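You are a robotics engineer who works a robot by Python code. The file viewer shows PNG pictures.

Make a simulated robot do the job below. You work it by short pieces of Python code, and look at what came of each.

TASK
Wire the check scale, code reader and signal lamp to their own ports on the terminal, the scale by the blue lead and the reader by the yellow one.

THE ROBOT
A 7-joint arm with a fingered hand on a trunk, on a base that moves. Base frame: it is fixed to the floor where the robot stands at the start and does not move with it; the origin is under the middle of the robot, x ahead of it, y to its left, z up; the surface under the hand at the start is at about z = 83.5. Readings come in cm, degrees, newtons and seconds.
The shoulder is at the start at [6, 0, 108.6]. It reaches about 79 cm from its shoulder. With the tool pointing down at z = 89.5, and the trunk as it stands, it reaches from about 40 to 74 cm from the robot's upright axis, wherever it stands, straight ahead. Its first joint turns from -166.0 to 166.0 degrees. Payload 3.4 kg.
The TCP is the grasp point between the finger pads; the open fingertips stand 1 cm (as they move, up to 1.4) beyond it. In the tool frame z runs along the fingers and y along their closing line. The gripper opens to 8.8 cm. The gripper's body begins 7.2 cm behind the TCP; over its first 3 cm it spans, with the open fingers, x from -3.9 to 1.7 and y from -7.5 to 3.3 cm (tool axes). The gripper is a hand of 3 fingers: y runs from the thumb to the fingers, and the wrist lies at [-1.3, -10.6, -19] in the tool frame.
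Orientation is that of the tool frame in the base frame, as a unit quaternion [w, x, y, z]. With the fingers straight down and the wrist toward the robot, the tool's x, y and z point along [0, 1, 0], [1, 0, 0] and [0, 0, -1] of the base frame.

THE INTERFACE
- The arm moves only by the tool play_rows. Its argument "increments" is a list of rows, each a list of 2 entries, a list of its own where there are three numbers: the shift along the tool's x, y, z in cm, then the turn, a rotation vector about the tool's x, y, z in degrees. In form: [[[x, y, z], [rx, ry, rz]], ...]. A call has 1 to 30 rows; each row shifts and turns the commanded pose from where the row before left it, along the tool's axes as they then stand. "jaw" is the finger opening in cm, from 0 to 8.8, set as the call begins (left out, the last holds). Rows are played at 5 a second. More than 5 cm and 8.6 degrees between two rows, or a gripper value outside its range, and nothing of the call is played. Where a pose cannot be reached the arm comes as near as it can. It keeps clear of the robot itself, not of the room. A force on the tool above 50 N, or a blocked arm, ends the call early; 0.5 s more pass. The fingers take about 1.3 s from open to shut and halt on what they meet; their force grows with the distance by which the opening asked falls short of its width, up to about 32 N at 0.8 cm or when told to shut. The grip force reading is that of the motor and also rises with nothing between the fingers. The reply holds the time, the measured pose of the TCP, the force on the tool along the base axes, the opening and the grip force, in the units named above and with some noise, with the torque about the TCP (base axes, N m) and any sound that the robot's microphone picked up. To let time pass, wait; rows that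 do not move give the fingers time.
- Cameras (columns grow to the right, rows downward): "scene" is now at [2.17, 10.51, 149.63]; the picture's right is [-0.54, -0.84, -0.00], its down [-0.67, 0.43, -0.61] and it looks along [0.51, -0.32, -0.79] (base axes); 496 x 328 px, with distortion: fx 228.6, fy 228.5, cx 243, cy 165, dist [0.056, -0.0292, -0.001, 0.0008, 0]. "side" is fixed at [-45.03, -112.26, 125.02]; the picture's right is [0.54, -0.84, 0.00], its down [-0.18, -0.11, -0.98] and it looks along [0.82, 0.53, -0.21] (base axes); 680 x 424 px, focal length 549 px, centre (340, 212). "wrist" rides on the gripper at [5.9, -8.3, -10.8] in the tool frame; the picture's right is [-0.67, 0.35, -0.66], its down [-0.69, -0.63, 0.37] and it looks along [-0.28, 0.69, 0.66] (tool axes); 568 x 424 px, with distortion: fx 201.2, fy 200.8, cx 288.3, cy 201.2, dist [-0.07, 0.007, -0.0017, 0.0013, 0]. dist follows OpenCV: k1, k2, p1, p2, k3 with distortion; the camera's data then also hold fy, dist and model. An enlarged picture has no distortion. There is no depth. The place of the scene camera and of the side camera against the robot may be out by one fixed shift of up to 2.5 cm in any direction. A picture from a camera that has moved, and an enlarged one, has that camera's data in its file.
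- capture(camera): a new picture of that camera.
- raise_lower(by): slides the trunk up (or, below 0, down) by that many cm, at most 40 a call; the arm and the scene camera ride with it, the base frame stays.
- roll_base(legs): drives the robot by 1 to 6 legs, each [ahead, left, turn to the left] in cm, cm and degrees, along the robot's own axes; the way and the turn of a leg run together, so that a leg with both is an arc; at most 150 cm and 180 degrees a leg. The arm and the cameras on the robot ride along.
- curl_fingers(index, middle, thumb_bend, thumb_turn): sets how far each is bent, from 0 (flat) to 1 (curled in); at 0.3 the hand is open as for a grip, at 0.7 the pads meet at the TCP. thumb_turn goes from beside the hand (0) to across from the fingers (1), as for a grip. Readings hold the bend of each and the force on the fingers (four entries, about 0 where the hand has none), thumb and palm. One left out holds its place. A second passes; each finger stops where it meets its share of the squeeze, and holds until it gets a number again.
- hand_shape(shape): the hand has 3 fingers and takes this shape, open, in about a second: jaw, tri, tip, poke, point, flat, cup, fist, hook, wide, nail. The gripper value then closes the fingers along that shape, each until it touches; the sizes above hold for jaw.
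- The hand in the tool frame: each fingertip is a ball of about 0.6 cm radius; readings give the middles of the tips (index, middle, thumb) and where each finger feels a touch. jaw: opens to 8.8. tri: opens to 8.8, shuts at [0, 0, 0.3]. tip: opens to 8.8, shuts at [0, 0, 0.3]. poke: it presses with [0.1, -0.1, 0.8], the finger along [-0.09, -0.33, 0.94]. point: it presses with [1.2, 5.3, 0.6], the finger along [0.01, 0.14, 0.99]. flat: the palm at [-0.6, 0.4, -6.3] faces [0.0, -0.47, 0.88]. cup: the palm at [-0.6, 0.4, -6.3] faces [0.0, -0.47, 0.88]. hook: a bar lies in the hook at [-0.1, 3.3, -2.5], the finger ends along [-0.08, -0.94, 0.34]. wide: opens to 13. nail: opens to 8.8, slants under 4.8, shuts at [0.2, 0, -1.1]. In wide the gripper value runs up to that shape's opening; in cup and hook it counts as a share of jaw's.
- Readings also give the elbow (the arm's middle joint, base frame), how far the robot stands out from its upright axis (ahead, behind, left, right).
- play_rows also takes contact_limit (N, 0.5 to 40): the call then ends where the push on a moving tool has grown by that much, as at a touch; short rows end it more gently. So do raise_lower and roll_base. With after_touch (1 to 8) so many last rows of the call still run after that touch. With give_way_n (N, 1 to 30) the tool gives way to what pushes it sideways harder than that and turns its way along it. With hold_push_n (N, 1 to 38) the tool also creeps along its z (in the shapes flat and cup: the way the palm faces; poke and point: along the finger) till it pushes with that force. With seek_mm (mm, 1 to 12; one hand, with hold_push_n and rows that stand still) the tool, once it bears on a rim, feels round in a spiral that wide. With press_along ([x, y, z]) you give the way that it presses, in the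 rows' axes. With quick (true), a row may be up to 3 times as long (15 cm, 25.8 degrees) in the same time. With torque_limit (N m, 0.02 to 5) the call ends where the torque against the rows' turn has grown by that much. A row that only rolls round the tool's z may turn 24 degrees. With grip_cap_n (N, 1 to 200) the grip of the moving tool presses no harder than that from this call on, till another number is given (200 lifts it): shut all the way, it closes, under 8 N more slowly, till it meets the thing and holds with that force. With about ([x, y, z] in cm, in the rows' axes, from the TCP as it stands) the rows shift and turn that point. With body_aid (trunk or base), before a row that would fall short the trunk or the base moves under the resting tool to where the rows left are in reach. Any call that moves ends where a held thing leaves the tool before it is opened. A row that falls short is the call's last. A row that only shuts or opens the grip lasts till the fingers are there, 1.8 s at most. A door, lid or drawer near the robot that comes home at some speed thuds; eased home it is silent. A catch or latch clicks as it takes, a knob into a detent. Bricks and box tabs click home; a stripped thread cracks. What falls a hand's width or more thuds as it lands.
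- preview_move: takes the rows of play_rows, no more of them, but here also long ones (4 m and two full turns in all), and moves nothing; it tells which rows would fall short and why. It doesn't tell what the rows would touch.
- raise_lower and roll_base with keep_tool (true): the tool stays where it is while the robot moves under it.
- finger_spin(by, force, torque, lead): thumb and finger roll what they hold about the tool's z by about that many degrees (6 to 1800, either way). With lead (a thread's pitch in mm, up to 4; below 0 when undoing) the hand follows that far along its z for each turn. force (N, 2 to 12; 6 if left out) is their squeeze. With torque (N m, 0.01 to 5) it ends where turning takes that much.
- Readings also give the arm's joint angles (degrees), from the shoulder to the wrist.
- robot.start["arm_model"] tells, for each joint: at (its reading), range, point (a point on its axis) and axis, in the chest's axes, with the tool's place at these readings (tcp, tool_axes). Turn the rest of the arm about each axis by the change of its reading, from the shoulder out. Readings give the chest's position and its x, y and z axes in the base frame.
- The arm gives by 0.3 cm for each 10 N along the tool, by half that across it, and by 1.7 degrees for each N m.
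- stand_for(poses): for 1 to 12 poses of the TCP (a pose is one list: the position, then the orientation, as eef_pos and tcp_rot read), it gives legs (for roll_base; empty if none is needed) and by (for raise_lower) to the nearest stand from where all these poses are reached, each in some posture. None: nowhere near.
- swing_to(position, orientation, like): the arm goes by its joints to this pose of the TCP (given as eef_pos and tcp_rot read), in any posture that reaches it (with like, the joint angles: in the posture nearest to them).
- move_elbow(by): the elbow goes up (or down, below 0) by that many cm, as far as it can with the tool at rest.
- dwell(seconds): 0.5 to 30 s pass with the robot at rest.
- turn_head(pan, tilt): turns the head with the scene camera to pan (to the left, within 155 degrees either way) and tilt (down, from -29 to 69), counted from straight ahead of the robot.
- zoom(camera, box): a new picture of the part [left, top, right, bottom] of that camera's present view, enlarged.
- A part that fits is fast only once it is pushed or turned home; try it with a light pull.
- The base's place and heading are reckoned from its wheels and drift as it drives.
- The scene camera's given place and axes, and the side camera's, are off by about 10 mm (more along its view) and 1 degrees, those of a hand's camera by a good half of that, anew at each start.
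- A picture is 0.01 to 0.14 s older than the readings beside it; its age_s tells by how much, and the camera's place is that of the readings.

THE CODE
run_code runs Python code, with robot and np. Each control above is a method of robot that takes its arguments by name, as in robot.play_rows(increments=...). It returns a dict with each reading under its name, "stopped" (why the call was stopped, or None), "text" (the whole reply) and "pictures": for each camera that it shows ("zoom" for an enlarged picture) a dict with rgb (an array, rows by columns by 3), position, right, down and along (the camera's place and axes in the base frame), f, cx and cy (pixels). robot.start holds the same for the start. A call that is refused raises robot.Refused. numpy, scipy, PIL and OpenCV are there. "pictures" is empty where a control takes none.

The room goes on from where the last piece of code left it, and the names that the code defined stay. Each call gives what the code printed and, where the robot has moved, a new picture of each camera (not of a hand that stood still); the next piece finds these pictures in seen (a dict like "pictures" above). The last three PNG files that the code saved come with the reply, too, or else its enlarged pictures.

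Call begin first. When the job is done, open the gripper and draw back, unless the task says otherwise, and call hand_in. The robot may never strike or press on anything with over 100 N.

Request:
begin()

```text
The code runs in /workdir/runs/start0.
t: 0.0
eef_pos: [14.63, -33.84, 124.95]
tcp_rot: [0.001, 0.708, 0.707, 0.0]
ft_force: [0.6, 0.3, -1.0]
torque: [0.01, 0.01, 0.01]
width: 8.74
gripper_force: 0.2
shape: jaw
bend: [0.3, 0.3, 0.3, 0.97]
finger forces: [0.0, 0.1, 0.0, 0.1, 0.1, 0.0]
fingertips: [[0.48, 4.87, 0.18], [-0.83, 5.06, 0.3], [0.03, -4.95, 0.14]]
joint angles: [-24.5, -37.6, -74.2, 74.0, -6.9, 92.8, -55.8]
elbow: [-6.33, -9.31, 129.79]
trunk travel left (down, up): [-55.9, 3.1]
robot x, y, heading: [-0.3, -0.08, 0.0]
stands out: [24.5, 24.5, 23.7, 39.9]
chest position: [-0.09, -0.09, 108.61]
chest axes: [[1.0, 0.0, 0.0011], [0.0, 1.0, 0.0], [-0.0011, 0.0, 1.0]]
head pan, tilt: [-32.4, 52.6]
at 0 s; pictures: scene, wrist, side
```

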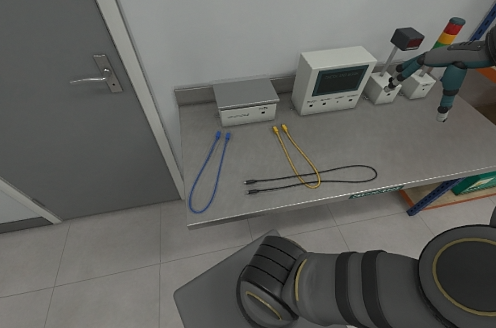

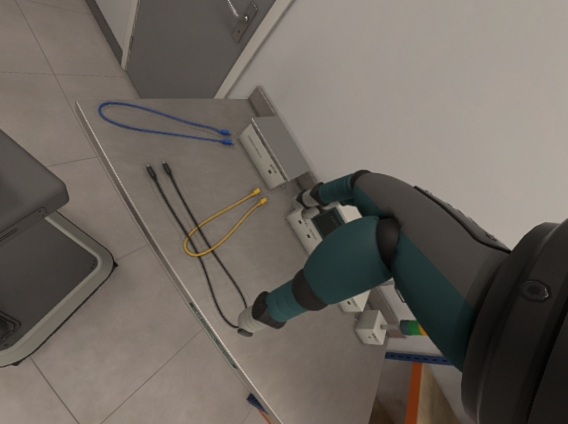

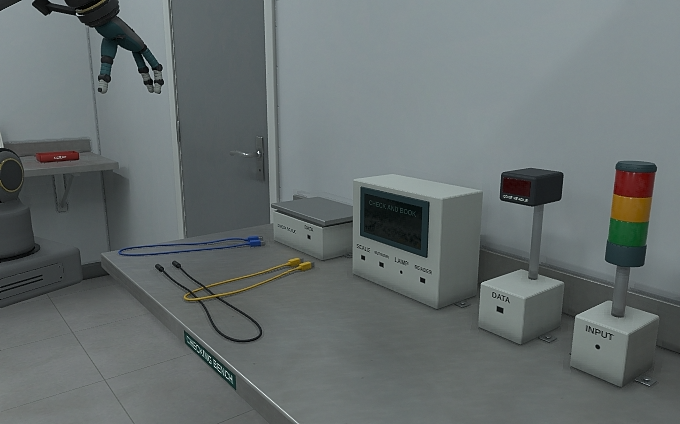

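```python
import json
print(robot.start.keys())
print(robot.start['arm_model'])
for k,v in robot.start['pictures'].items():
    print(k,{a:b for a,b in v.items() if a!='rgb'})
from PIL import Image
def save(p,name):
    Image.fromarray(p['rgb']).save(name)
r=robot.zoom(camera='side',box=[340,200,460,310]); save(r['pictures']['zoom'],'a.png')
print({a:b for a,b in r['pictures']['zoom'].items() if a!='rgb'}, r['pictures']['zoom']['rgb'].shape)
r=robot.zoom(camera='side',box=[220,190,360,290]); save(r['pictures']['zoom'],'b.png')
r=robot.zoom(camera='scene',box=[200,30,440,200]); save(r['pictures']['zoom'],'c.png')
print(r['text'])
```

```text
dict_keys(['stopped', 'text', 't', 'eef_pos', 'tcp_rot', 'ft_force', 'torque', 'width', 'gripper_force', 'shape', 'bend', 'finger forces', 'fingertips', 'joint angles', 'elbow', 'trunk travel left (down, up)', 'robot x, y, heading', 'stands out', 'chest position', 'chest axes', 'head pan, tilt', 'pictures', 'arm_model'])
{'at': [-24.53, -37.65, -74.23, 73.95, -6.93, 92.84, -55.82], 'range': [[-164.0, 164.0], [-84.0, 118.0], [-147.0, 147.0], [2.0, 147.0], [-164.0, 164.0], [-115.0, 115.0], [-172.0, 172.0]], 'point': [[6.11, 0.0, -15.32], [6.12, 0.0, 0.03], [1.79, -1.98, 6.22], [-6.28, -9.29, 21.23], [-4.51, -17.59, 27.44], [4.34, -35.02, 35.42], [8.55, -35.03, 29.83]], 'axis': [[-0.0011, 0.0, -1.0], [-0.4151, 0.9098, 0.0004], [-0.5548, -0.2535, 0.7924], [0.5811, 0.5636, 0.5871], [0.4189, -0.8256, 0.378], [0.661, 0.5626, 0.4965], [0.601, -0.001, -0.7992]], 'slides': [False, False, False, False, False, False, False], 'tcp': [14.91, -33.78, 16.43], 'tool_axes': [[-0.0002, 1.0, -0.0014], [1.0, 0.0002, -0.001], [-0.001, -0.0014, -1.0]]}
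scene {'position': array([  2.17,  10.51, 149.63]), 'right': array([-5.353e-01, -8.446e-01, -6.000e-04]), 'down': array([-0.6707,  0.4255, -0.6075]), 'along': array([ 0.5134, -0.3248, -0.7943]), 'f': 228.6, 'cx': 243.0, 'cy': 165.0, 'fy': 228.5, 'dist': array([ 0.056 , -0.0292, -0.001 ,  0.0008,  0.    ]), 'model': 'radial', 'age_s': 0.044}
wrist {'position': array([  6.31, -27.99, 135.73]), 'right': array([ 0.3478, -0.6697,  0.6562]), 'down': array([-0.6294, -0.6855, -0.3661]), 'along': array([ 0.695 , -0.2856, -0.6599]), 'f': 201.2, 'cx': 288.3, 'cy': 201.2, 'fy': 200.8, 'dist': array([-0.07  ,  0.007 , -0.0017,  0.0013,  0.    ]), 'model': 'radial', 'age_s': 0.018}
side {'position': array([ -45.03, -112.26,  125.02]), 'right': array([ 0.5377, -0.8431,  0.    ]), 'down': array([-0.1802, -0.1149, -0.9769]), 'along': array([ 0.8237,  0.5253, -0.2137]), 'f': 549.1, 'cx': 340.0, 'cy': 212.0, 'age_s': 0.055}
{'position': array([ -45.03, -112.26,  125.02]), 'right': array([ 0.5377, -0.8431,  0.    ]), 'down': array([-0.1802, -0.1149, -0.9769]), 'along': array([ 0.8237,  0.5253, -0.2137]), 'f': 2116.6, 'cx': 108.7, 'cy': 46.3, 'age_s': 0.055} (424, 680, 3)
1.93 times; it has an f, cx and cy of its own
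at 0 s; pictures: a.png, b.png, c.png
```

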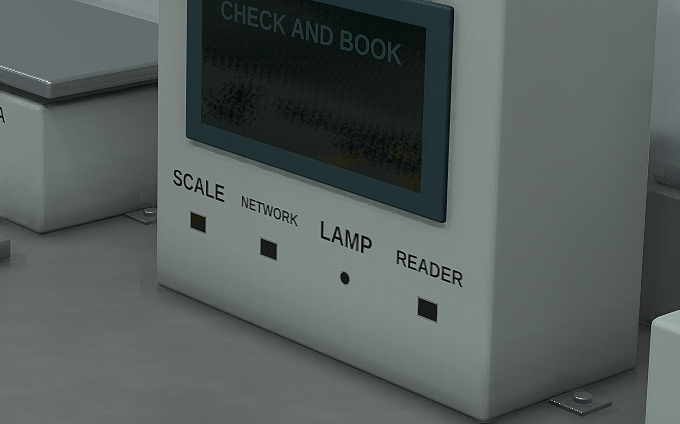

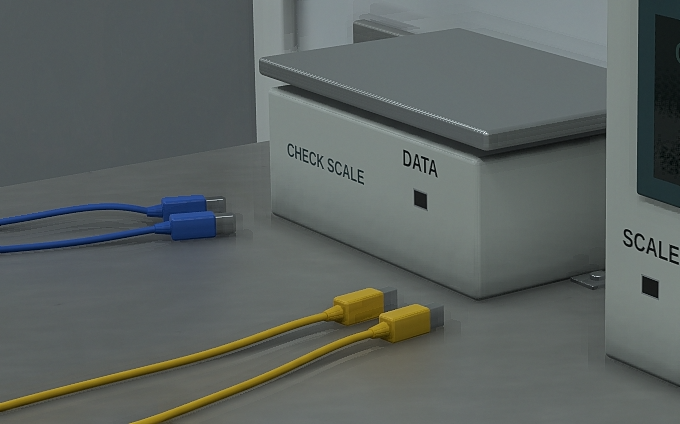

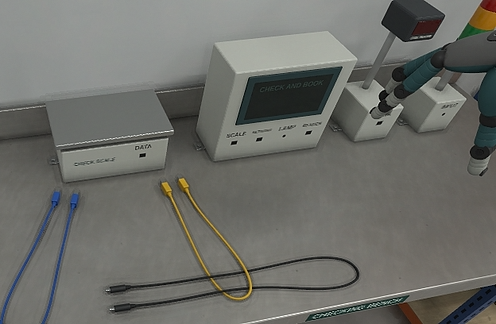

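```python
Z={}
def zoom(cam,box,name):
    r=robot.zoom(camera=cam,box=box); p=r['pictures']['zoom']; save(p,name+'.png'); Z[name]=p; return p
zoom('side',[230,225,330,285],'s_plugs')
zoom('side',[140,245,240,310],'s_black')
zoom('side',[470,270,660,390],'s_right')
```

```text
at 0 s; pictures: s_plugs.png, s_black.png, s_right.png
```

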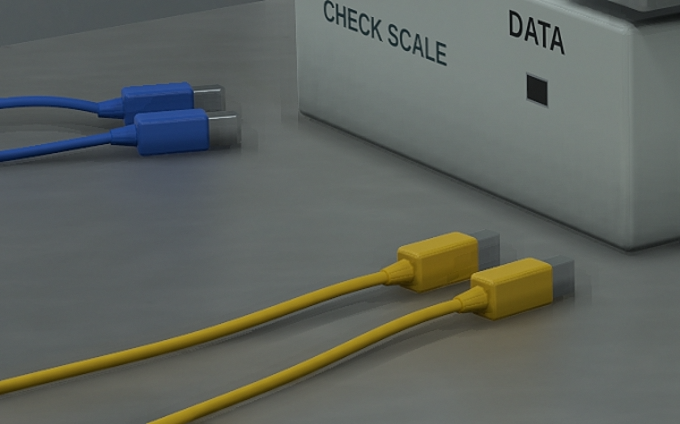

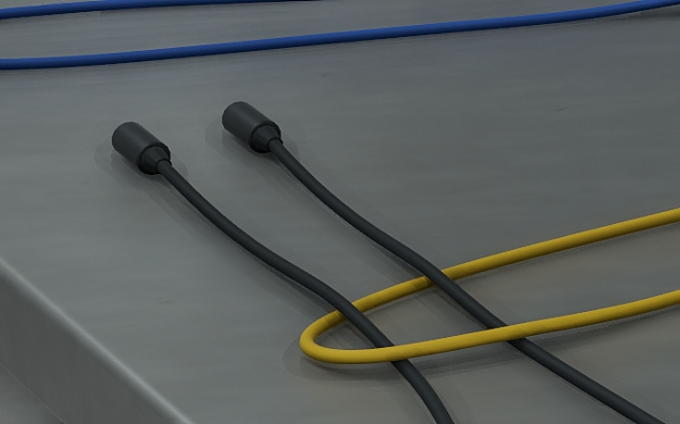

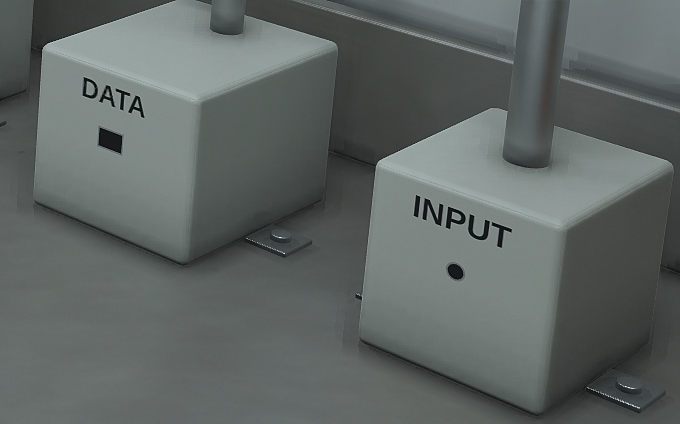

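```python
zoom('scene',[205,95,305,160],'h_plugs')
zoom('scene',[230,150,390,210],'h_black')
zoom('scene',[290,60,400,130],'h_term')
```

```text
at 0 s; pictures: h_plugs.png, h_black.png, h_term.png
```

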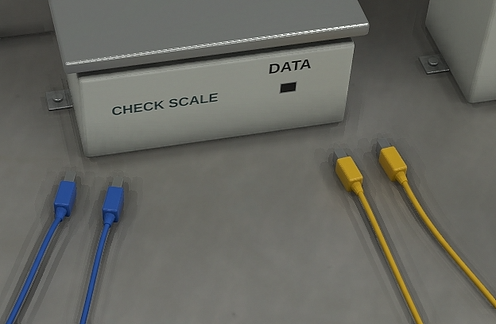

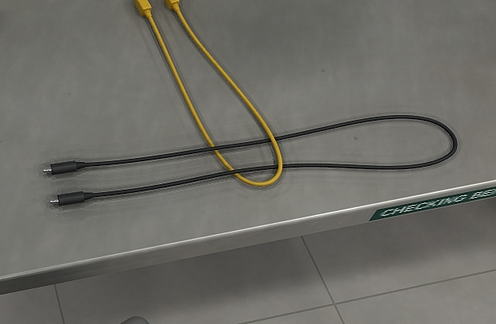

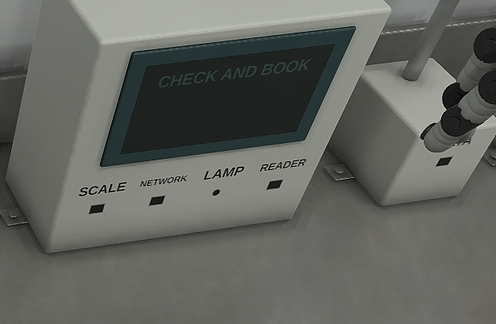

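```python
import cv2
from scipy.spatial.transform import Rotation as Rot
np.set_printoptions(precision=2,suppress=True,linewidth=150)
def ray(p,u,v):
    fy=p.get('fy',p['f'])
    if 'dist' in p and p['dist'] is not None:
        K=np.array([[p['f'],0,p['cx']],[0,fy,p['cy']],[0,0,1.]])
        x,y=cv2.undistortPointsIter(np.array([[[u,v]]],float),K,np.array(p['dist'],float),None,None,(3,100,1e-9))[0,0]
    else:
        x,y=(u-p['cx'])/p['f'],(v-p['cy'])/fy
    d=p['along']+x*p['right']+y*p['down']
    return np.array(p['position'],float),d/np.linalg.norm(d)
def proj(p,X):
    X=np.atleast_2d(np.array(X,float))-p['position']
    c=np.stack([X@p['right'],X@p['down'],X@p['along']],1)
    fy=p.get('fy',p['f'])
    K=np.array([[p['f'],0,p['cx']],[0,fy,p['cy']],[0,0,1.]])
    d=np.array(p['dist'],float) if 'dist' in p and p['dist'] is not None else np.zeros(5)
    return cv2.projectPoints(c,np.zeros(3),np.zeros(3),K,d)[0][:,0]
def tri(*obs):
    A=np.zeros((3,3));b=np.zeros(3);rs=[]
    for p,u,v in obs:
        o,d=ray(p,u,v);M=np.eye(3)-np.outer(d,d);A+=M;b+=M@o;rs.append((o,M))
    X=np.linalg.solve(A,b)
    return X,[round(float(np.linalg.norm(M@(X-o))),2) for o,M in rs]
def onz(p,u,v,z):
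    o,d=ray(p,u,v);return o+d*(z-o[2])/d[2]
pa=robot.zoom(camera='side',box=[340,200,460,310])['pictures']['zoom']
print('T scale',tri((pa,198,222),(Z['h_term'],97,208)))
print('T net',tri((pa,268,249),(Z['h_term'],157,200)))
print('T lamp',tri((pa,345,278),(Z['h_term'],216,192)))
print('T reader',tri((pa,427,309),(Z['h_term'],274,184)))
print('reader',tri((Z['s_right'],110,140),(Z['h_term'],443,161)))
print('scale',tri((Z['s_plugs'],537,90),(Z['h_plugs'],288,87)))
print('T corner L',tri((pa,159,285),(Z['h_term'],47,253)))
print('T corner R',tri((pa,485,419),(Z['h_term'],292,218)))
print('scale corner L',tri((Z['s_plugs'],300,112),(Z['h_plugs'],88,156)))
print('scale corner R',tri((Z['s_plugs'],628,250),(Z['h_plugs'],343,121)))
print('blue1',tri((Z['s_plugs'],157,92),(Z['h_plugs'],66,193)))
print('blue2',tri((Z['s_plugs'],172,122),(Z['h_plugs'],114,198)))
print('y1',tri((Z['s_plugs'],438,248),(Z['h_plugs'],348,169)))
print('y2',tri((Z['s_plugs'],512,275),(Z['h_plugs'],392,159)))
print('k1',tri((Z['s_black'],135,143),(Z['h_black'],70,198)))
print('k2',tri((Z['s_black'],246,122),(Z['h_black'],63,168)))
pc=robot.zoom(camera='scene',box=[200,30,440,200])['pictures']['zoom']
print('lamp',tri((Z['s_right'],456,271),(pc,443,114)))
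```

```text
T scale (array([ 53.08, -55.05,  89.41]), [0.85, 0.85])
T net (array([ 51.09, -60.57,  89.31]), [0.86, 0.86])
T lamp (array([ 49.12, -66.13,  89.22]), [0.88, 0.88])
T reader (array([ 47.12, -71.63,  89.16]), [0.88, 0.88])
reader (array([ 41.11, -88.28,  88.92]), [0.9, 0.9])
scale (array([ 60.  , -35.69,  89.68]), [0.84, 0.84])
T corner L (array([ 54.56, -51.61,  84.68]), [0.84, 0.84])
T corner R (array([ 45.98, -75.31,  84.52]), [0.95, 0.95])
scale corner L (array([ 65.78, -19.94,  85.31]), [0.75, 0.75])
scale corner R (array([ 58.39, -40.69,  84.93]), [0.85, 0.85])
blue1 (array([ 61.93, -15.88,  86.43]), [0.74, 0.74])
blue2 (array([ 59.49, -18.83,  86.27]), [0.68, 0.68])
y1 (array([ 52.65, -36.71,  85.91]), [0.8, 0.8])
y2 (array([ 51.73, -40.52,  85.84]), [0.81, 0.81])
k1 (array([ 33.34, -12.69,  85.71]), [0.51, 0.51])
k2 (array([ 36.9 , -14.18,  85.69]), [0.6, 0.6])
lamp (array([  35.39, -104.02,   88.76]), [0.91, 0.91])
at 0 s; pictures: 011_zoom.png, 012_zoom.png
```

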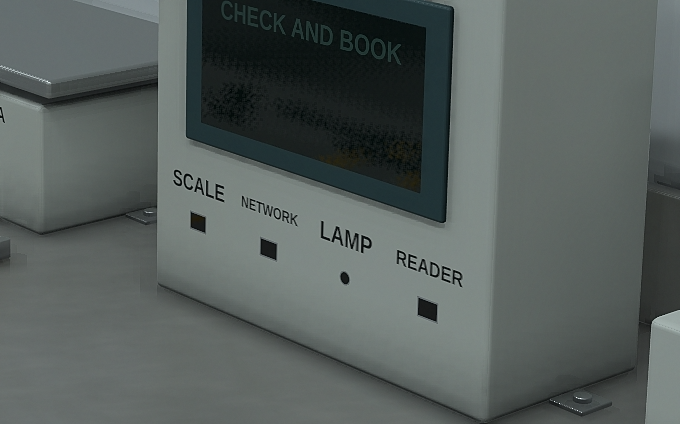

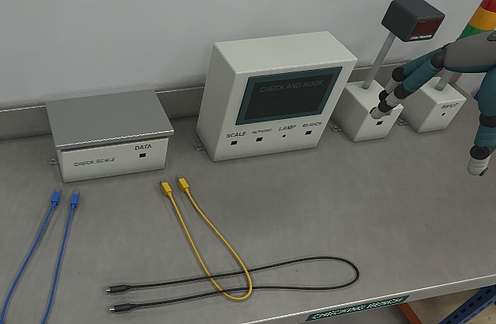

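```python
TH=np.radians(-19.8)
N=np.array([np.cos(TH),np.sin(TH),0]);L=np.array([-np.sin(TH),np.cos(TH),0]);U=np.array([0,0,1.])
B=np.stack([N,L,U],1)
def b(X): return np.array(X)@B
def w(x): return B@np.array(x,float)
sc=robot.start['pictures']['scene']
for nm,uv in dict(edgeL=(187,225),edgeM=(300,205),edgeR=(490,171),backL=(178,107),blueU=(198,212),yelU=(313,187),blkU=(376,174),y1=(275,130),k1=(252,191)).items():
    print(nm,b(onz(sc,*uv,83.5)))
for pan,tilt,nm in [(-20,60,'a'),(-75,55,'b'),(-130,55,'c')]:
    robot.turn_head(pan=pan,tilt=tilt)
    save(robot.capture(camera='scene')['pictures']['scene'],nm+'.png')
```

```text
edgeL [29.27 21.13 83.5 ]
edgeM [ 28.16 -14.61  83.5 ]
edgeR [ 26.52 -83.32  83.5 ]
backL [86.12 20.97 83.5 ]
blueU [32.8  17.48 83.5 ]
yelU [ 33.58 -21.34  83.5 ]
blkU [ 33.9  -44.61  83.5 ]
y1 [ 62.67 -17.12  83.5 ]
k1 [36.5  -0.89 83.5 ]
at 4 s; pictures: scene, wrist, side, a.png, b.png, c.png
```

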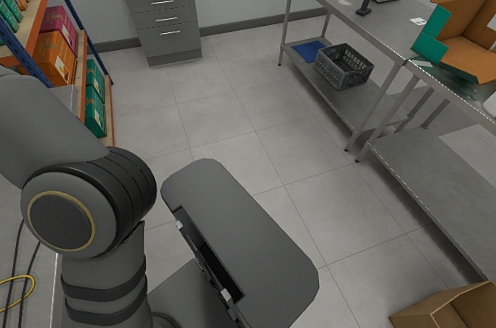

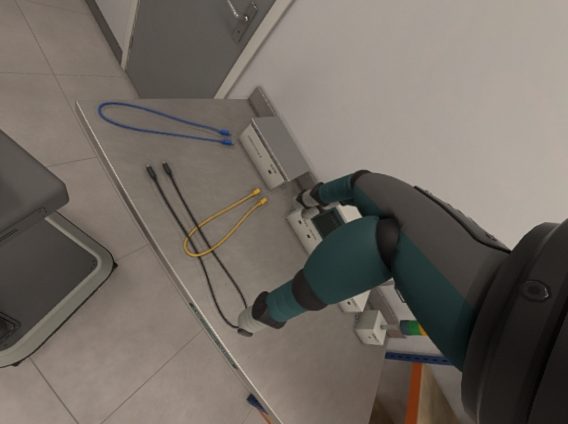

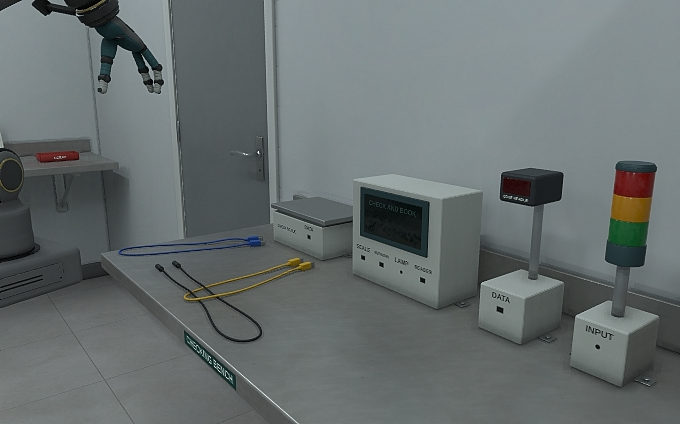

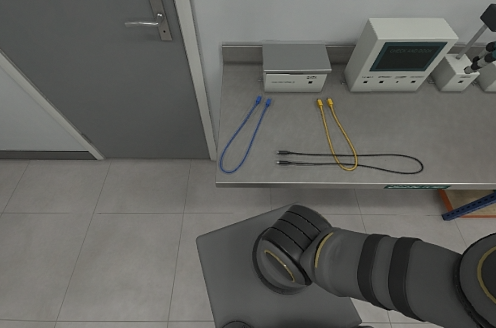

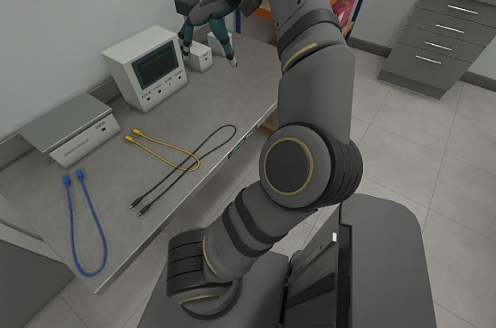

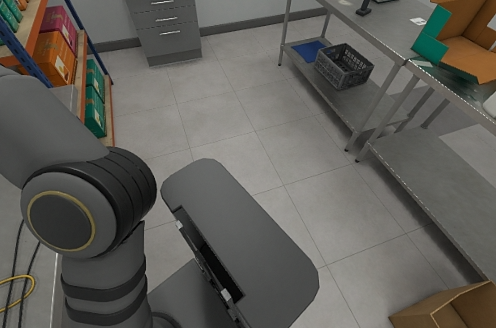

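```python
from scipy.optimize import least_squares
AM=robot.start['arm_model']
q0=np.array(AM['at']);PTS=np.array(AM['point']);AX=np.array(AM['axis']);AX/=np.linalg.norm(AX,axis=1)[:,None]
RNG=np.array(AM['range']);T0=np.array(AM['tcp']);R0=np.array(AM['tool_axes']).T
def fk(q):
    R=np.eye(3);t=np.zeros(3);pts=[]
    for i in range(7):
        pts.append(R@PTS[i]+t)
        Ri=Rot.from_rotvec(AX[i]*np.radians(q[i]-q0[i])).as_matrix()
        t=R@(PTS[i]-Ri@PTS[i])+t;R=R@Ri
    return R@T0+t,R@R0,np.array(pts)
def q2R(q): return Rot.from_quat([q[1],q[2],q[3],q[0]]).as_matrix()
def R2q(R):
    x,y,z,w_=Rot.from_matrix(R).as_quat();return [float(w_),float(x),float(y),float(z)]
S={'r':robot.start}
def upd(r):
    if 'eef_pos' in r: S['r']=r
    return r
def pos(): return np.array(S['r']['eef_pos'])
def rot(): return q2R(S['r']['tcp_rot'])
def st(r=None):
    r=r or S['r']
    print('t',r['t'],'stop',r['stopped'],'| pos(b)',b(r['eef_pos']),'F(b)',b(r['ft_force']),'w',r['width'],'gf',r['gripper_force'],'ff',r.get('finger forces'),'q',r['joint angles'])
def ik(P,R,qi,chest=None):
    r=S['r'];C=np.array(r['chest axes']).T;c=np.array(r['chest position']) if chest is None else chest
    Pc=C.T@(P-c);Rc=C.T@R
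    def f(q):
        p,Rr,_=fk(q)
        mid=RNG.mean(1);half=(RNG[:,1]-RNG[:,0])/2
        return np.r_[p-Pc,30*Rot.from_matrix(Rr@Rc.T).as_rotvec(),0.05*((q-mid)/half)**3,0.0005*(q-qi)]
    s=least_squares(f,np.clip(qi,RNG[:,0]+1,RNG[:,1]-1),bounds=(RNG[:,0],RNG[:,1]))
    p,Rr,pts=fk(s.x)
    return s.x,np.linalg.norm(s.fun[:6]),pts@C.T+c
def RA(tilt,yaw=0):
    # plug direction = N turned by yaw (left +); fingers tilted forward by tilt from straight down; camera on top
    d=np.cos(np.radians(yaw))*N+np.sin(np.radians(yaw))*L;t=np.radians(tilt)
    z=np.sin(t)*d-np.cos(t)*U;x=np.cos(t)*d+np.sin(t)*U
    return np.stack([x,np.cross(z,x),z],1)
robot.turn_head(pan=-20,tilt=55)
r=upd(robot.roll_base(legs=[[-3,0,-19.8]]));print(r['text'])
for sh in ['tip','nail','tri','jaw']:
    r=upd(robot.hand_shape(shape=sh));print(sh,r['fingertips'],r['bend'])
    r=upd(robot.play_rows(increments=[[[0,0,0],[0,0,0]]]*6,jaw=1.4));print('  1.4',r['fingertips'],r['bend'],r['width'])
    if sh!='tri': save(robot.capture(camera='wrist')['pictures']['wrist'],sh+'.png')
```

```text
t: 8.2
eef_pos: [-0.89, -36.29, 124.94]
tcp_rot: [0.001, 0.82, 0.572, -0.001]
ft_force: [0.7, 0.7, -0.6]
torque: [-0.01, 0.0, -0.01]
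width: 8.75
gripper_force: 0.1
shape: jaw
bend: [0.3, 0.3, 0.3, 0.97]
finger forces: [0.0, 0.0, 0.1, 0.0, 0.0, 0.1]
fingertips: [[0.48, 4.87, 0.18], [-0.83, 5.06, 0.3], [0.03, -4.95, 0.14]]
joint angles: [-24.4, -37.7, -74.1, 74.1, -6.9, 92.7, -55.8]
elbow: [-12.1, -5.95, 129.95]
trunk travel left (down, up): [-55.9, 3.1]
robot x, y, heading: [-2.68, 0.45, -20.3]
stands out: [26.8, 27.1, 28.0, 39.9]
chest position: [-2.97, 0.52, 108.5]
chest axes: [[0.9384, -0.3455, 0.0009], [0.3455, 0.9384, 0.0001], [-0.0009, 0.0002, 1.0]]
head pan, tilt: [-20.0, 55.0]
tip [[-0.08, 4.85, 0.2], [-0.82, -0.23, -3.57], [0.03, -4.95, 0.14]] [0.31, 0.9, 0.3, 0.97]
  1.4 [[-0.06, 1.3, 0.24], [-0.71, -0.23, -3.97], [0.0, -1.22, 0.18]] [0.64, 0.93, 0.63, 1.0] 1.56
nail [[-0.05, 4.65, 0.35], [-0.71, -0.23, -3.97], [0.0, -4.96, 0.17]] [0.31, 0.93, 0.33, 0.98]
  1.4 [[0.23, 1.28, -0.97], [-0.66, -0.3, -3.85], [0.22, -1.44, -1.15]] [0.72, 0.93, 0.5, 1.0] 1.38
tri [[0.65, 4.87, 0.3], [-0.77, 4.45, 0.38], [0.1, -5.04, 0.12]] [0.32, 0.35, 0.22, 1.0]
  1.4 [[0.74, 1.25, 0.3], [-0.72, 1.21, 0.25], [0.0, -1.41, 0.23]] [0.64, 0.64, 0.64, 1.0] 1.36
jaw [[0.47, 4.79, 0.35], [-0.92, 4.78, 0.36], [0.08, -4.91, 0.2]] [0.31, 0.31, 0.33, 0.98]
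  1.4 [[0.44, 1.31, 0.37], [-0.87, 1.37, 0.3], [0.04, -1.3, 0.29]] [0.64, 0.63, 0.64, 1.0] 1.45
at 24 s; pictures: scene, wrist, side, tip.png, nail.png, jaw.png
```

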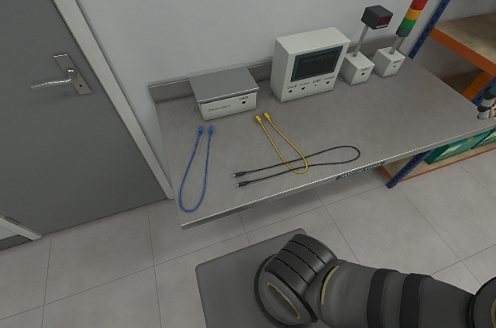

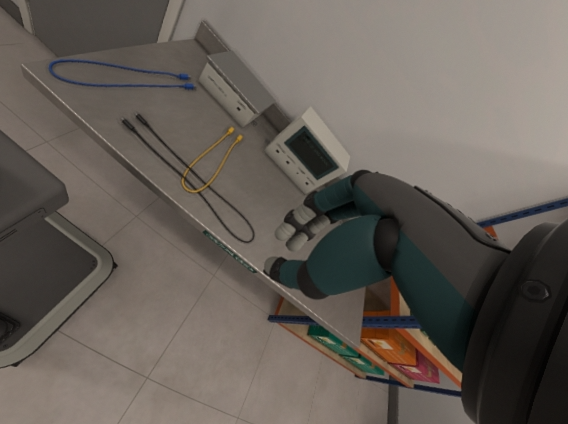

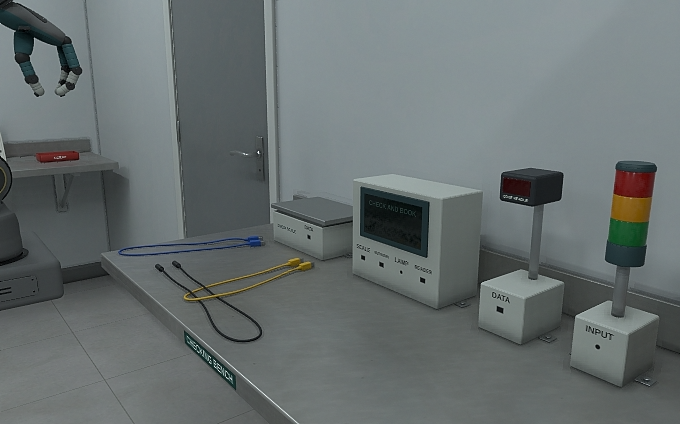

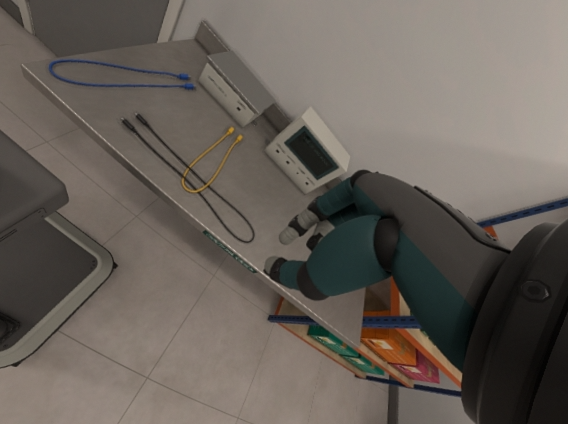

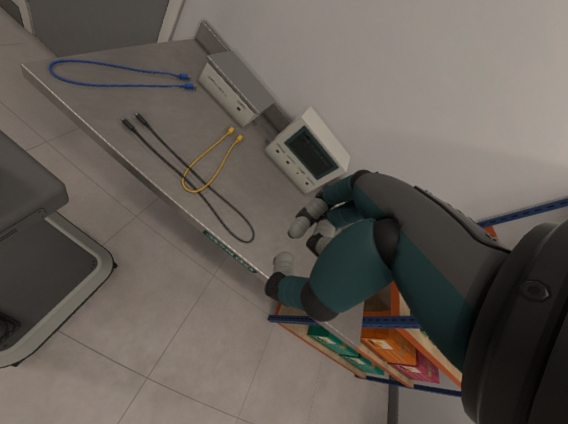

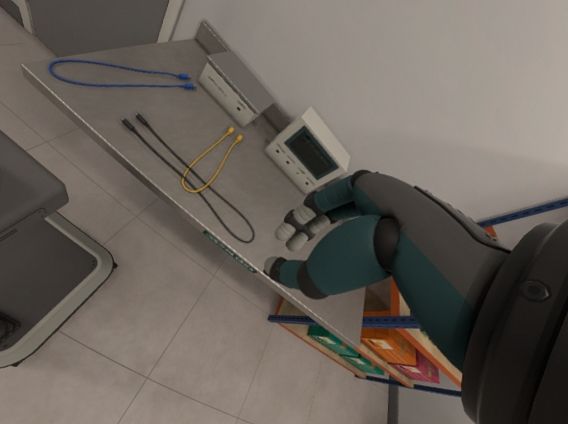

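```python
rng=np.random.default_rng(0)
def sols(P,R,chest=None,n=25):
    out=[]
    for i in range(n):
        qi=RNG[:,0]+rng.random(7)*(RNG[:,1]-RNG[:,0]) if i else np.array(S['r']['joint angles'])
        q,e,pts=ik(P,R,qi,chest)
        if e<0.1 and not any(np.abs(q-o[0]).max()<25 for o in out): out.append((q,pts))
    return out
print(b(S['r']['chest position']))
for nm,P,R in [('port ahead',[66,0,88.3],RA(45)),('port 20 right',[66,-20,88.3],RA(45)),('port 20 left',[66,15,88.3],RA(45)),('black',[37,0,84.3],RA(45,90))]:
    print(nm)
    for q,pts in sols(w(P),R): print('  ',q.round(0),'elbow',b(pts[3]).round(0),'wrist',b(pts[5]).round(0))
zoom('side',[0,0,130,110],'hand')
```

```text
[ -2.99  -0.51 108.5 ]
port ahead
   [-51.  88. -74.  72.  36.  31. 117.] elbow [ 22.  18. 108.] wrist [ 52.  11. 101.]
   [ 130.  -84.  112.   72. -155.  -29.  -56.] elbow [ 23.  17. 110.] wrist [ 52.  11. 101.]
   [-39.  69. -43.  72. -28.  30. 155.] elbow [ 24.  13. 116.] wrist [ 52.  11. 101.]
   [-24.  61. -17.  72. -63.  39. 172.] elbow [ 26.   8. 118.] wrist [ 52.  11. 101.]
   [ -52.   90.  -76.   72. -139.  -32.  -65.] elbow [ 22.  18. 108.] wrist [ 52.  11. 101.]
   [ 25.  90.  76.  72.  39. -84. -19.] elbow [ 28.  -9. 108.] wrist [ 52.  11. 101.]
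   [ -53.  105.  -94.   72. -110.  -43.  -77.] elbow [ 21.  17. 102.] wrist [ 52.  11. 101.]
   [ -6.  60.  12.  72.  92. -52.  -3.] elbow [ 27.   2. 118.] wrist [ 52.  11. 101.]
   [  16.   73.   50.   72. -117.   72.  172.] elbow [ 28.  -5. 114.] wrist [ 52.  11. 101.]
   [130. -84. 112.  72.  25.  29. 124.] elbow [ 23.  17. 110.] wrist [ 52.  11. 101.]
   [ 16.  72.  50.  72.  63. -72.  -8.] elbow [ 28.  -5. 114.] wrist [ 52.  11. 101.]
   [144. -67. 142.  72. 144. -31. -20.] elbow [ 25.  12. 116.] wrist [ 52.  11. 101.]
port 20 right
   [-26.  81. -64.  73.  56.  13.  77.] elbow [ 28.   8. 111.] wrist [ 52.  -9. 101.]
   [ 32.  65.  35.  73.  66. -46. -11.] elbow [ 25. -12. 117.] wrist [ 52.  -9. 101.]
   [-17.  68. -43.  73. -29.  10. 143.] elbow [ 28.   4. 116.] wrist [ 52.  -9. 101.]
   [ -22.   75.  -55.   73. -155.   -9.  -80.] elbow [ 28.   6. 114.] wrist [ 52.  -9. 101.]
   [-138.  -74. -126.   73. -127.   56.  161.] elbow [ 24. -16. 114.] wrist [ 52.  -9. 101.]
   [ 50. 108.  98.  73.  17. -73. -46.] elbow [ 22. -18. 101.] wrist [ 52.  -9. 101.]
   [  46.   81.   64.   73. -134.   61.  156.] elbow [ 23. -17. 111.] wrist [ 52.  -9. 101.]
   [153. -83. 112.  73.  65.  16.  72.] elbow [ 28.   8. 110.] wrist [ 52.  -9. 101.]
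   [ 154.  -81.  116.   73. -123.  -13. -103.] elbow [ 28.   8. 111.] wrist [ 52.  -9. 101.]
port 20 left
   [-26.  75.   5.  43. 111. -65. -14.] elbow [ 26.  11. 112.] wrist [ 52.  26. 101.]
   [ -52.   94.  -78.   43. -151.  -56.  -42.] elbow [ 22.  18. 106.] wrist [ 52.  26. 101.]
   [-51.  91. -71.  43.  19.  55. 141.] elbow [ 22.  17. 107.] wrist [ 52.  26. 101.]
   [133. -84. 126.  43.  -3.  54. 148.] elbow [ 23.  17. 109.] wrist [ 52.  26. 101.]
   [-14.  80.  39.  43.  80. -76. -13.] elbow [ 28.   8. 111.] wrist [ 52.  26. 101.]
   [ -52.  103. -101.   43.   55.   61.  131.] elbow [ 22.  17. 103.] wrist [ 52.  26. 101.]
   [-39.  77. -26.  43. -35.  57. 159.] elbow [ 24.  14. 111.] wrist [ 52.  26. 101.]
   [-27.  75.   3.  43. -67.  64. 166.] elbow [ 26.  11. 112.] wrist [ 52.  26. 101.]
black
   [ -86.  -71. -122.  133.    7.    7.  -49.] elbow [  4. -26. 116.] wrist [ 26. -14.  97.]
   [-104.  -51. -137.  133.   81.   24. -110.] elbow [ 11. -21. 123.] wrist [ 26. -14.  97.]
   [ 96.  74.  60. 133. 159.  -7. 157.] elbow [  3. -26. 114.] wrist [ 26. -14.  97.]
   [  53.   41.   21.  133.   93.   41. -112.] elbow [ 16. -15. 126.] wrist [ 26. -14.  97.]
   [  7.  41. -22. 133. -73. -66.  73.] elbow [ 22.  -4. 126.] wrist [ 26. -14.  97.]
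   [ -91.  -64. -126.  133.   52.   10.  -91.] elbow [  6. -25. 118.] wrist [ 26. -14.  97.]
   [ 98.  77.  61. 133. -45.   9.  -1.] elbow [  2. -26. 113.] wrist [ 26. -14.  97.]
   [ -84.  -74. -120.  133.  -21.    7.  -24.] elbow [  3. -26. 114.] wrist [ 26. -14.  97.]
at 24 s; pictures: hand.png
```

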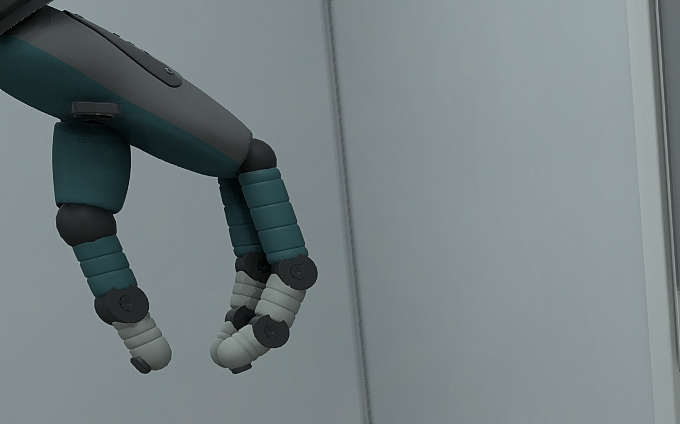

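```python
ZR=[[0,0,0],[0,0,0]]
def rows_to(P,R,step=2.5,ang=6.0,P0=None,Ra=None):
    P0=pos() if P0 is None else P0;Ra=rot() if Ra is None else Ra
    rv=Rot.from_matrix(Ra.T@R).as_rotvec()
    n=max(1,int(np.ceil(max(np.linalg.norm(P-P0)/step,np.degrees(np.linalg.norm(rv))/ang))))
    rows=[]
    for i in range(n):
        Ri=Ra@Rot.from_rotvec(rv*i/n).as_matrix()
        rows.append([(Ri.T@(P-P0)/n).tolist(),np.degrees(rv/n).tolist()])
    return rows
def goto(pb,R=None,step=2.5,ang=6.0,fix=1,quiet=False,**kw):
    R=rot() if R is None else R;P=w(pb)
    rows=rows_to(P,R,step,ang)
    for i in range(0,len(rows),30):
        r=upd(robot.play_rows(increments=rows[i:i+30],**kw))
        if r['stopped']: print('STOPPED',r['text']);return r
    for k in range(fix):
        e=np.linalg.norm(P-pos());a=np.degrees(Rot.from_matrix(rot().T@R).magnitude())
        if e>1.5 or a>5: print('far off',e,a,r['text']);break
        if e>0.05 or a>0.3:
            r=upd(robot.play_rows(increments=rows_to(P,R)+[ZR],**kw))
    if not quiet: st()
    return r
upd(robot.hand_shape(shape='tip'))
P=w([42,-20,112]);R=RA(45)
q,e,pts=ik(P,R,np.array([20,30,15,100,80,-50,-10.]));print(q,e,b(pts))
r=upd(robot.swing_to(position=P.tolist(),orientation=R2q(R),like=q.tolist()));print(r['text'])
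robot.turn_head(pan=-15,tilt=48)
```

```text
[  9.31 -15.33  -9.04 130.17 114.46 -27.21 -43.2 ] 0.00016491807877590532 [[  3.13  -0.55  93.19]
 [  3.13  -0.55 108.54]
 [  1.1   -0.2  116.07]
 [ -0.53  -0.47 134.54]
 [  9.41  -3.73 133.44]
 [ 27.68  -9.41 124.52]
 [ 31.63 -13.63 120.57]]
t: 27.5
eef_pos: [32.81, -32.93, 112.12]
tcp_rot: [0.066, 0.909, -0.16, 0.379]
ft_force: [-0.1, 0.9, -0.6]
torque: [0.04, 0.0, 0.01]
width: 8.3
gripper_force: 0.0
shape: tip
bend: [0.31, 0.93, 0.33, 0.98]
finger forces: [0.0, 0.0, 0.0, 0.1, 0.0, 0.0]
fingertips: [[0.07, 4.89, 0.14], [-0.74, -0.28, -3.9], [0.0, -4.99, 0.11]]
joint angles: [8.4, -15.2, -9.6, 130.1, 113.9, -27.4, -42.4]
elbow: [-0.39, -0.47, 134.54]
trunk travel left (down, up): [-55.9, 3.1]
robot x, y, heading: [-2.68, 0.45, -20.2]
stands out: [46.2, 27.1, 28.0, 27.8]
chest position: [-2.92, 0.56, 108.47]
chest axes: [[0.9388, -0.3444, 0.0006], [0.3444, 0.9388, -0.0004], [-0.0005, 0.0006, 1.0]]
head pan, tilt: [-20.0, 55.0]
at 29 s; pictures: scene, wrist, side
```

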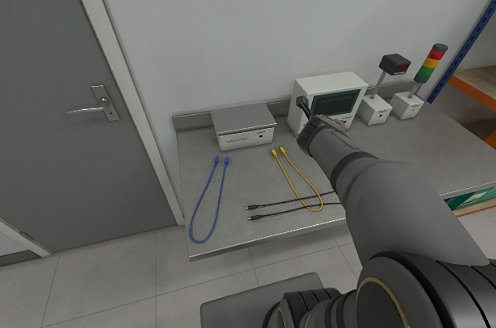

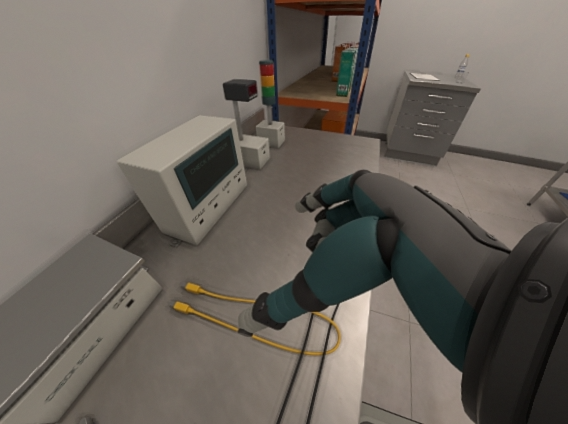

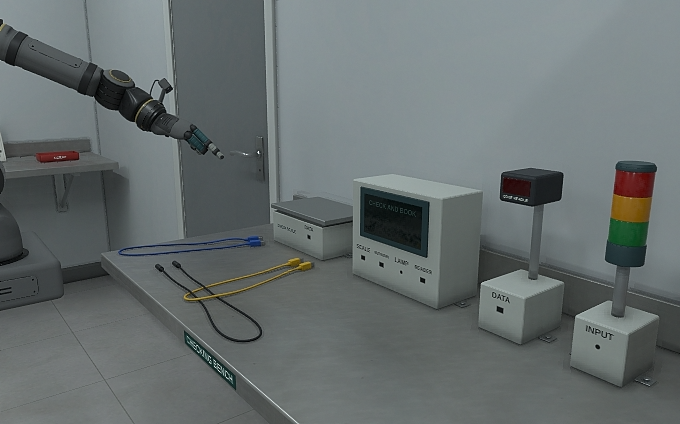

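```python
PORT={'S':np.array([68.6,-13.2,88.3]),'Ts':np.array([68.6,-33.8,88.3]),'Tn':np.array([68.6,-39.7,88.3]),'Tl':np.array([68.6,-45.6,88.3]),'Tr':np.array([68.6,-51.4,88.3]),'R':np.array([68.6,-69.1,88.3]),'L':np.array([68.6,-85.9,88.3])}
CAL={'wrist':np.zeros(6),'side':np.zeros(6),'scene':np.zeros(6)}
def corr(p,c):
    Rc=np.stack([p['right'],p['down'],p['along']],1)
    u_,s_,vt=np.linalg.svd(Rc);Rc=u_@vt
    o=dict(p);o['position']=p['position']+Rc@c[:3]
    Rn=Rc@Rot.from_rotvec(np.radians(c[3:])).as_matrix()
    o['right'],o['down'],o['along']=Rn.T
    return o
def cap(cam):
    p=robot.capture(camera=cam)['pictures'][cam];p['cam']=cam;return p
def C(p): return corr(p,CAL[p['cam']])
def zat(cam,Xb,half=47,full=None,name=None):
    full=full or cap(cam)
    H,W=full['rgb'].shape[:2]
    if (w(Xb)-full['position'])@full['along']<1: return None
    u,v=proj(C(full),w(Xb))[0]
    if not(5<u<W-5 and 5<v<H-5): return None
    hh=half*H/W
    u=np.clip(u,half,W-half);v=np.clip(v,hh,H-hh)
    p=robot.zoom(camera=cam,box=[int(round(u-half)),int(round(v-hh)),int(round(u+half)),int(round(v+hh))])['pictures']['zoom'];p['cam']=cam
    p['tcp']=pos();p['R']=rot()
    if name: save(p,name+'.png');Z[name]=p
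    return p
def sheet(ims,name,cols=3,scale=0.6):
    ims=[cv2.resize(i,None,fx=scale,fy=scale,interpolation=cv2.INTER_AREA) for i in ims]
    h=max(i.shape[0] for i in ims);w_=max(i.shape[1] for i in ims)
    rows=int(np.ceil(len(ims)/cols));o=np.zeros((rows*h,cols*w_,3),np.uint8)
    for k,i in enumerate(ims): o[k//cols*h:k//cols*h+i.shape[0],k%cols*w_:k%cols*w_+i.shape[1]]=i
    Image.fromarray(o).save(name)
VIEWS=[]
def view(pb,R,keys):
    goto(pb,R);upd(robot.dwell(seconds=0.5));f=cap('wrist')
    for k in keys:
        p=zat('wrist',PORT[k],full=f)
        if p is not None: VIEWS.append((k,p))
view([52,-18,98],RA(45,0),['S','Ts','Tl','Tr'])
view([52,-18,94],RA(45,45),['S','Ts','Tl','Tr'])
sheet([p['rgb'] for k,p in VIEWS],'a.png',4,0.5)
```

```text
t 31.8 stop None | pos(b) [ 51.95 -18.05  97.95] F(b) [ 1.08 -0.04  0.1 ] w 8.3 gf 0.2 ff [0.1, 0.0, 0.0, 0.1, 0.1, 0.1] q [7.5, 20.5, -3.7, 118.2, 76.4, -28.8, 7.7]
t 35.1 stop None | pos(b) [ 52.07 -18.11  94.04] F(b) [-0.27 -0.73 -0.6 ] w 8.3 gf 0.0 ff [0.0, 0.1, 0.1, 0.0, 0.0, 0.1] q [70.9, 39.2, 44.1, 113.3, -46.6, -12.3, 65.0]
at 36 s; pictures: scene, wrist, side, a.png
```

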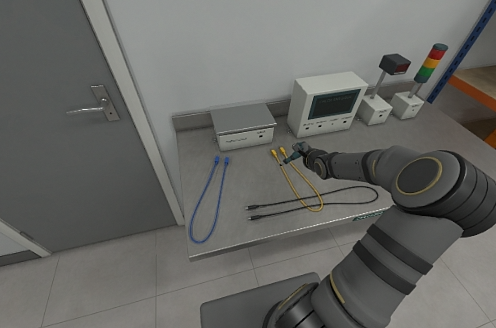

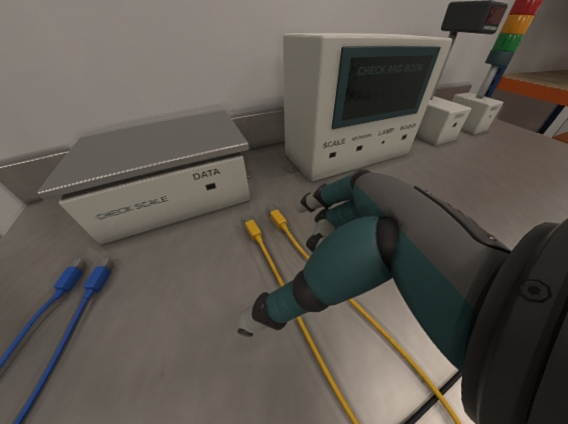

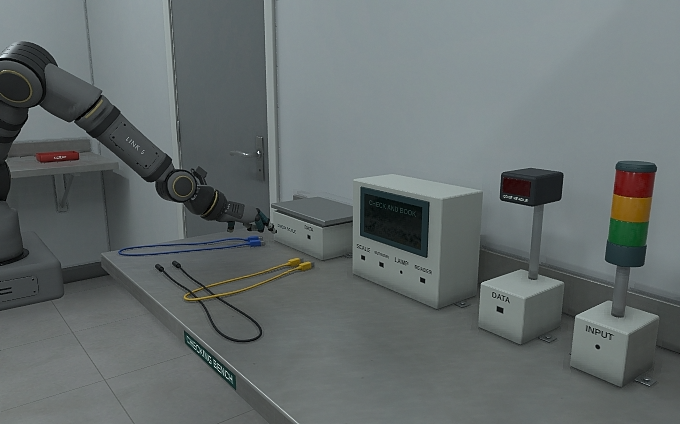

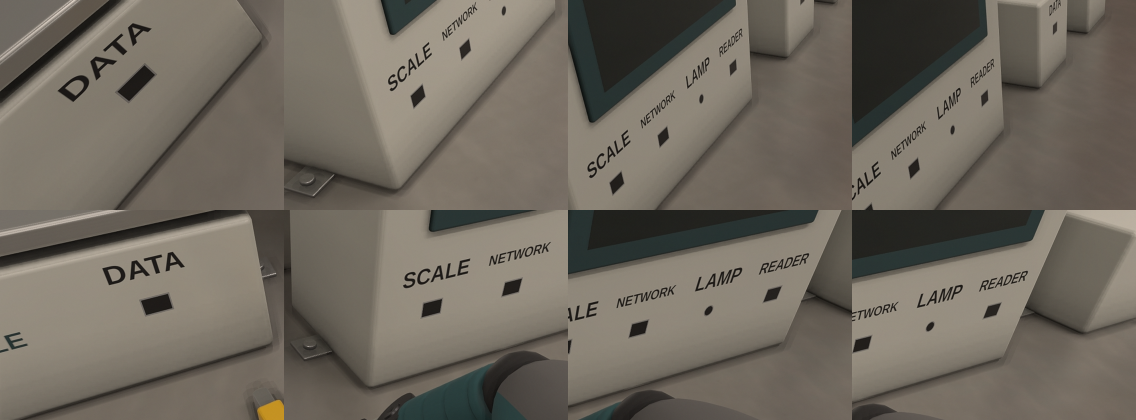

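```python
view([50,-12,100],RA(20,60),['S','Ts','Tr'])
view([54,-30,96],RA(55,40),['S','Ts','Tl','Tr'])
view([54,-38,100],RA(30,70),['S','Ts','Tl','Tr'])
view([56,-36,95],RA(50,10),['Ts','Tl','Tr'])
view([60,-30,93],RA(45,0),['Ts','Tl','Tr'])
view([58,-12,97],RA(45,0),['S','Ts','Tl'])
sheet([p['rgb'] for k,p in VIEWS[8:]],'a.png',5,0.4)
```

```text
t 37.8 stop None | pos(b) [ 49.94 -12.06  99.99] F(b) [0.43 0.58 0.1 ] w 8.3 gf 0.0 ff [0.0, 0.0, 0.1, 0.0, 0.0, 0.0] q [78.4, 28.0, 67.5, 113.5, -49.4, 18.9, 55.6]
t 41.6 stop None | pos(b) [ 53.9  -30.05  95.99] F(b) [ 0.38  0.14 -0.1 ] w 8.3 gf 0.0 ff [0.0, 0.0, 0.1, 0.0, 0.0, 0.0] q [90.9, 71.4, 69.0, 91.8, -46.1, 7.4, 40.9]
t 44.7 stop None | pos(b) [ 54.01 -37.63  99.85] F(b) [-0.32  0.31 -0.1 ] w 8.3 gf 0.1 ff [0.0, 0.0, 0.0, 0.0, 0.1, 0.0] q [58.1, 83.2, 91.3, 16.5, -50.1, 70.7, -15.1]
t 49.0 stop None | pos(b) [ 55.93 -35.83  95.09] F(b) [-0.79  0.14 -0.2 ] w 8.3 gf 0.1 ff [0.1, 0.0, 0.0, 0.1, 0.0, 0.1] q [31.9, 43.7, -6.9, 90.1, -21.1, -13.8, 86.2]
t 51.2 stop None | pos(b) [ 60.25 -29.81  92.97] F(b) [ 0.94  0.34 -0.4 ] w 8.3 gf 0.0 ff [0.1, 0.0, 0.1, 0.0, 0.1, 0.0] q [-4.9, 55.3, -40.3, 85.4, 12.4, -1.3, 86.8]
t 55.2 stop None | pos(b) [ 58.18 -12.04  97.1 ] F(b) [ 0.64  1.19 -0.5 ] w 8.3 gf 0.0 ff [0.0, 0.1, 0.0, 0.1, 0.0, 0.0] q [-49.8, 56.2, -67.0, 103.9, 24.2, 10.2, 97.4]
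at 56 s; pictures: scene, wrist, side, a.png
```

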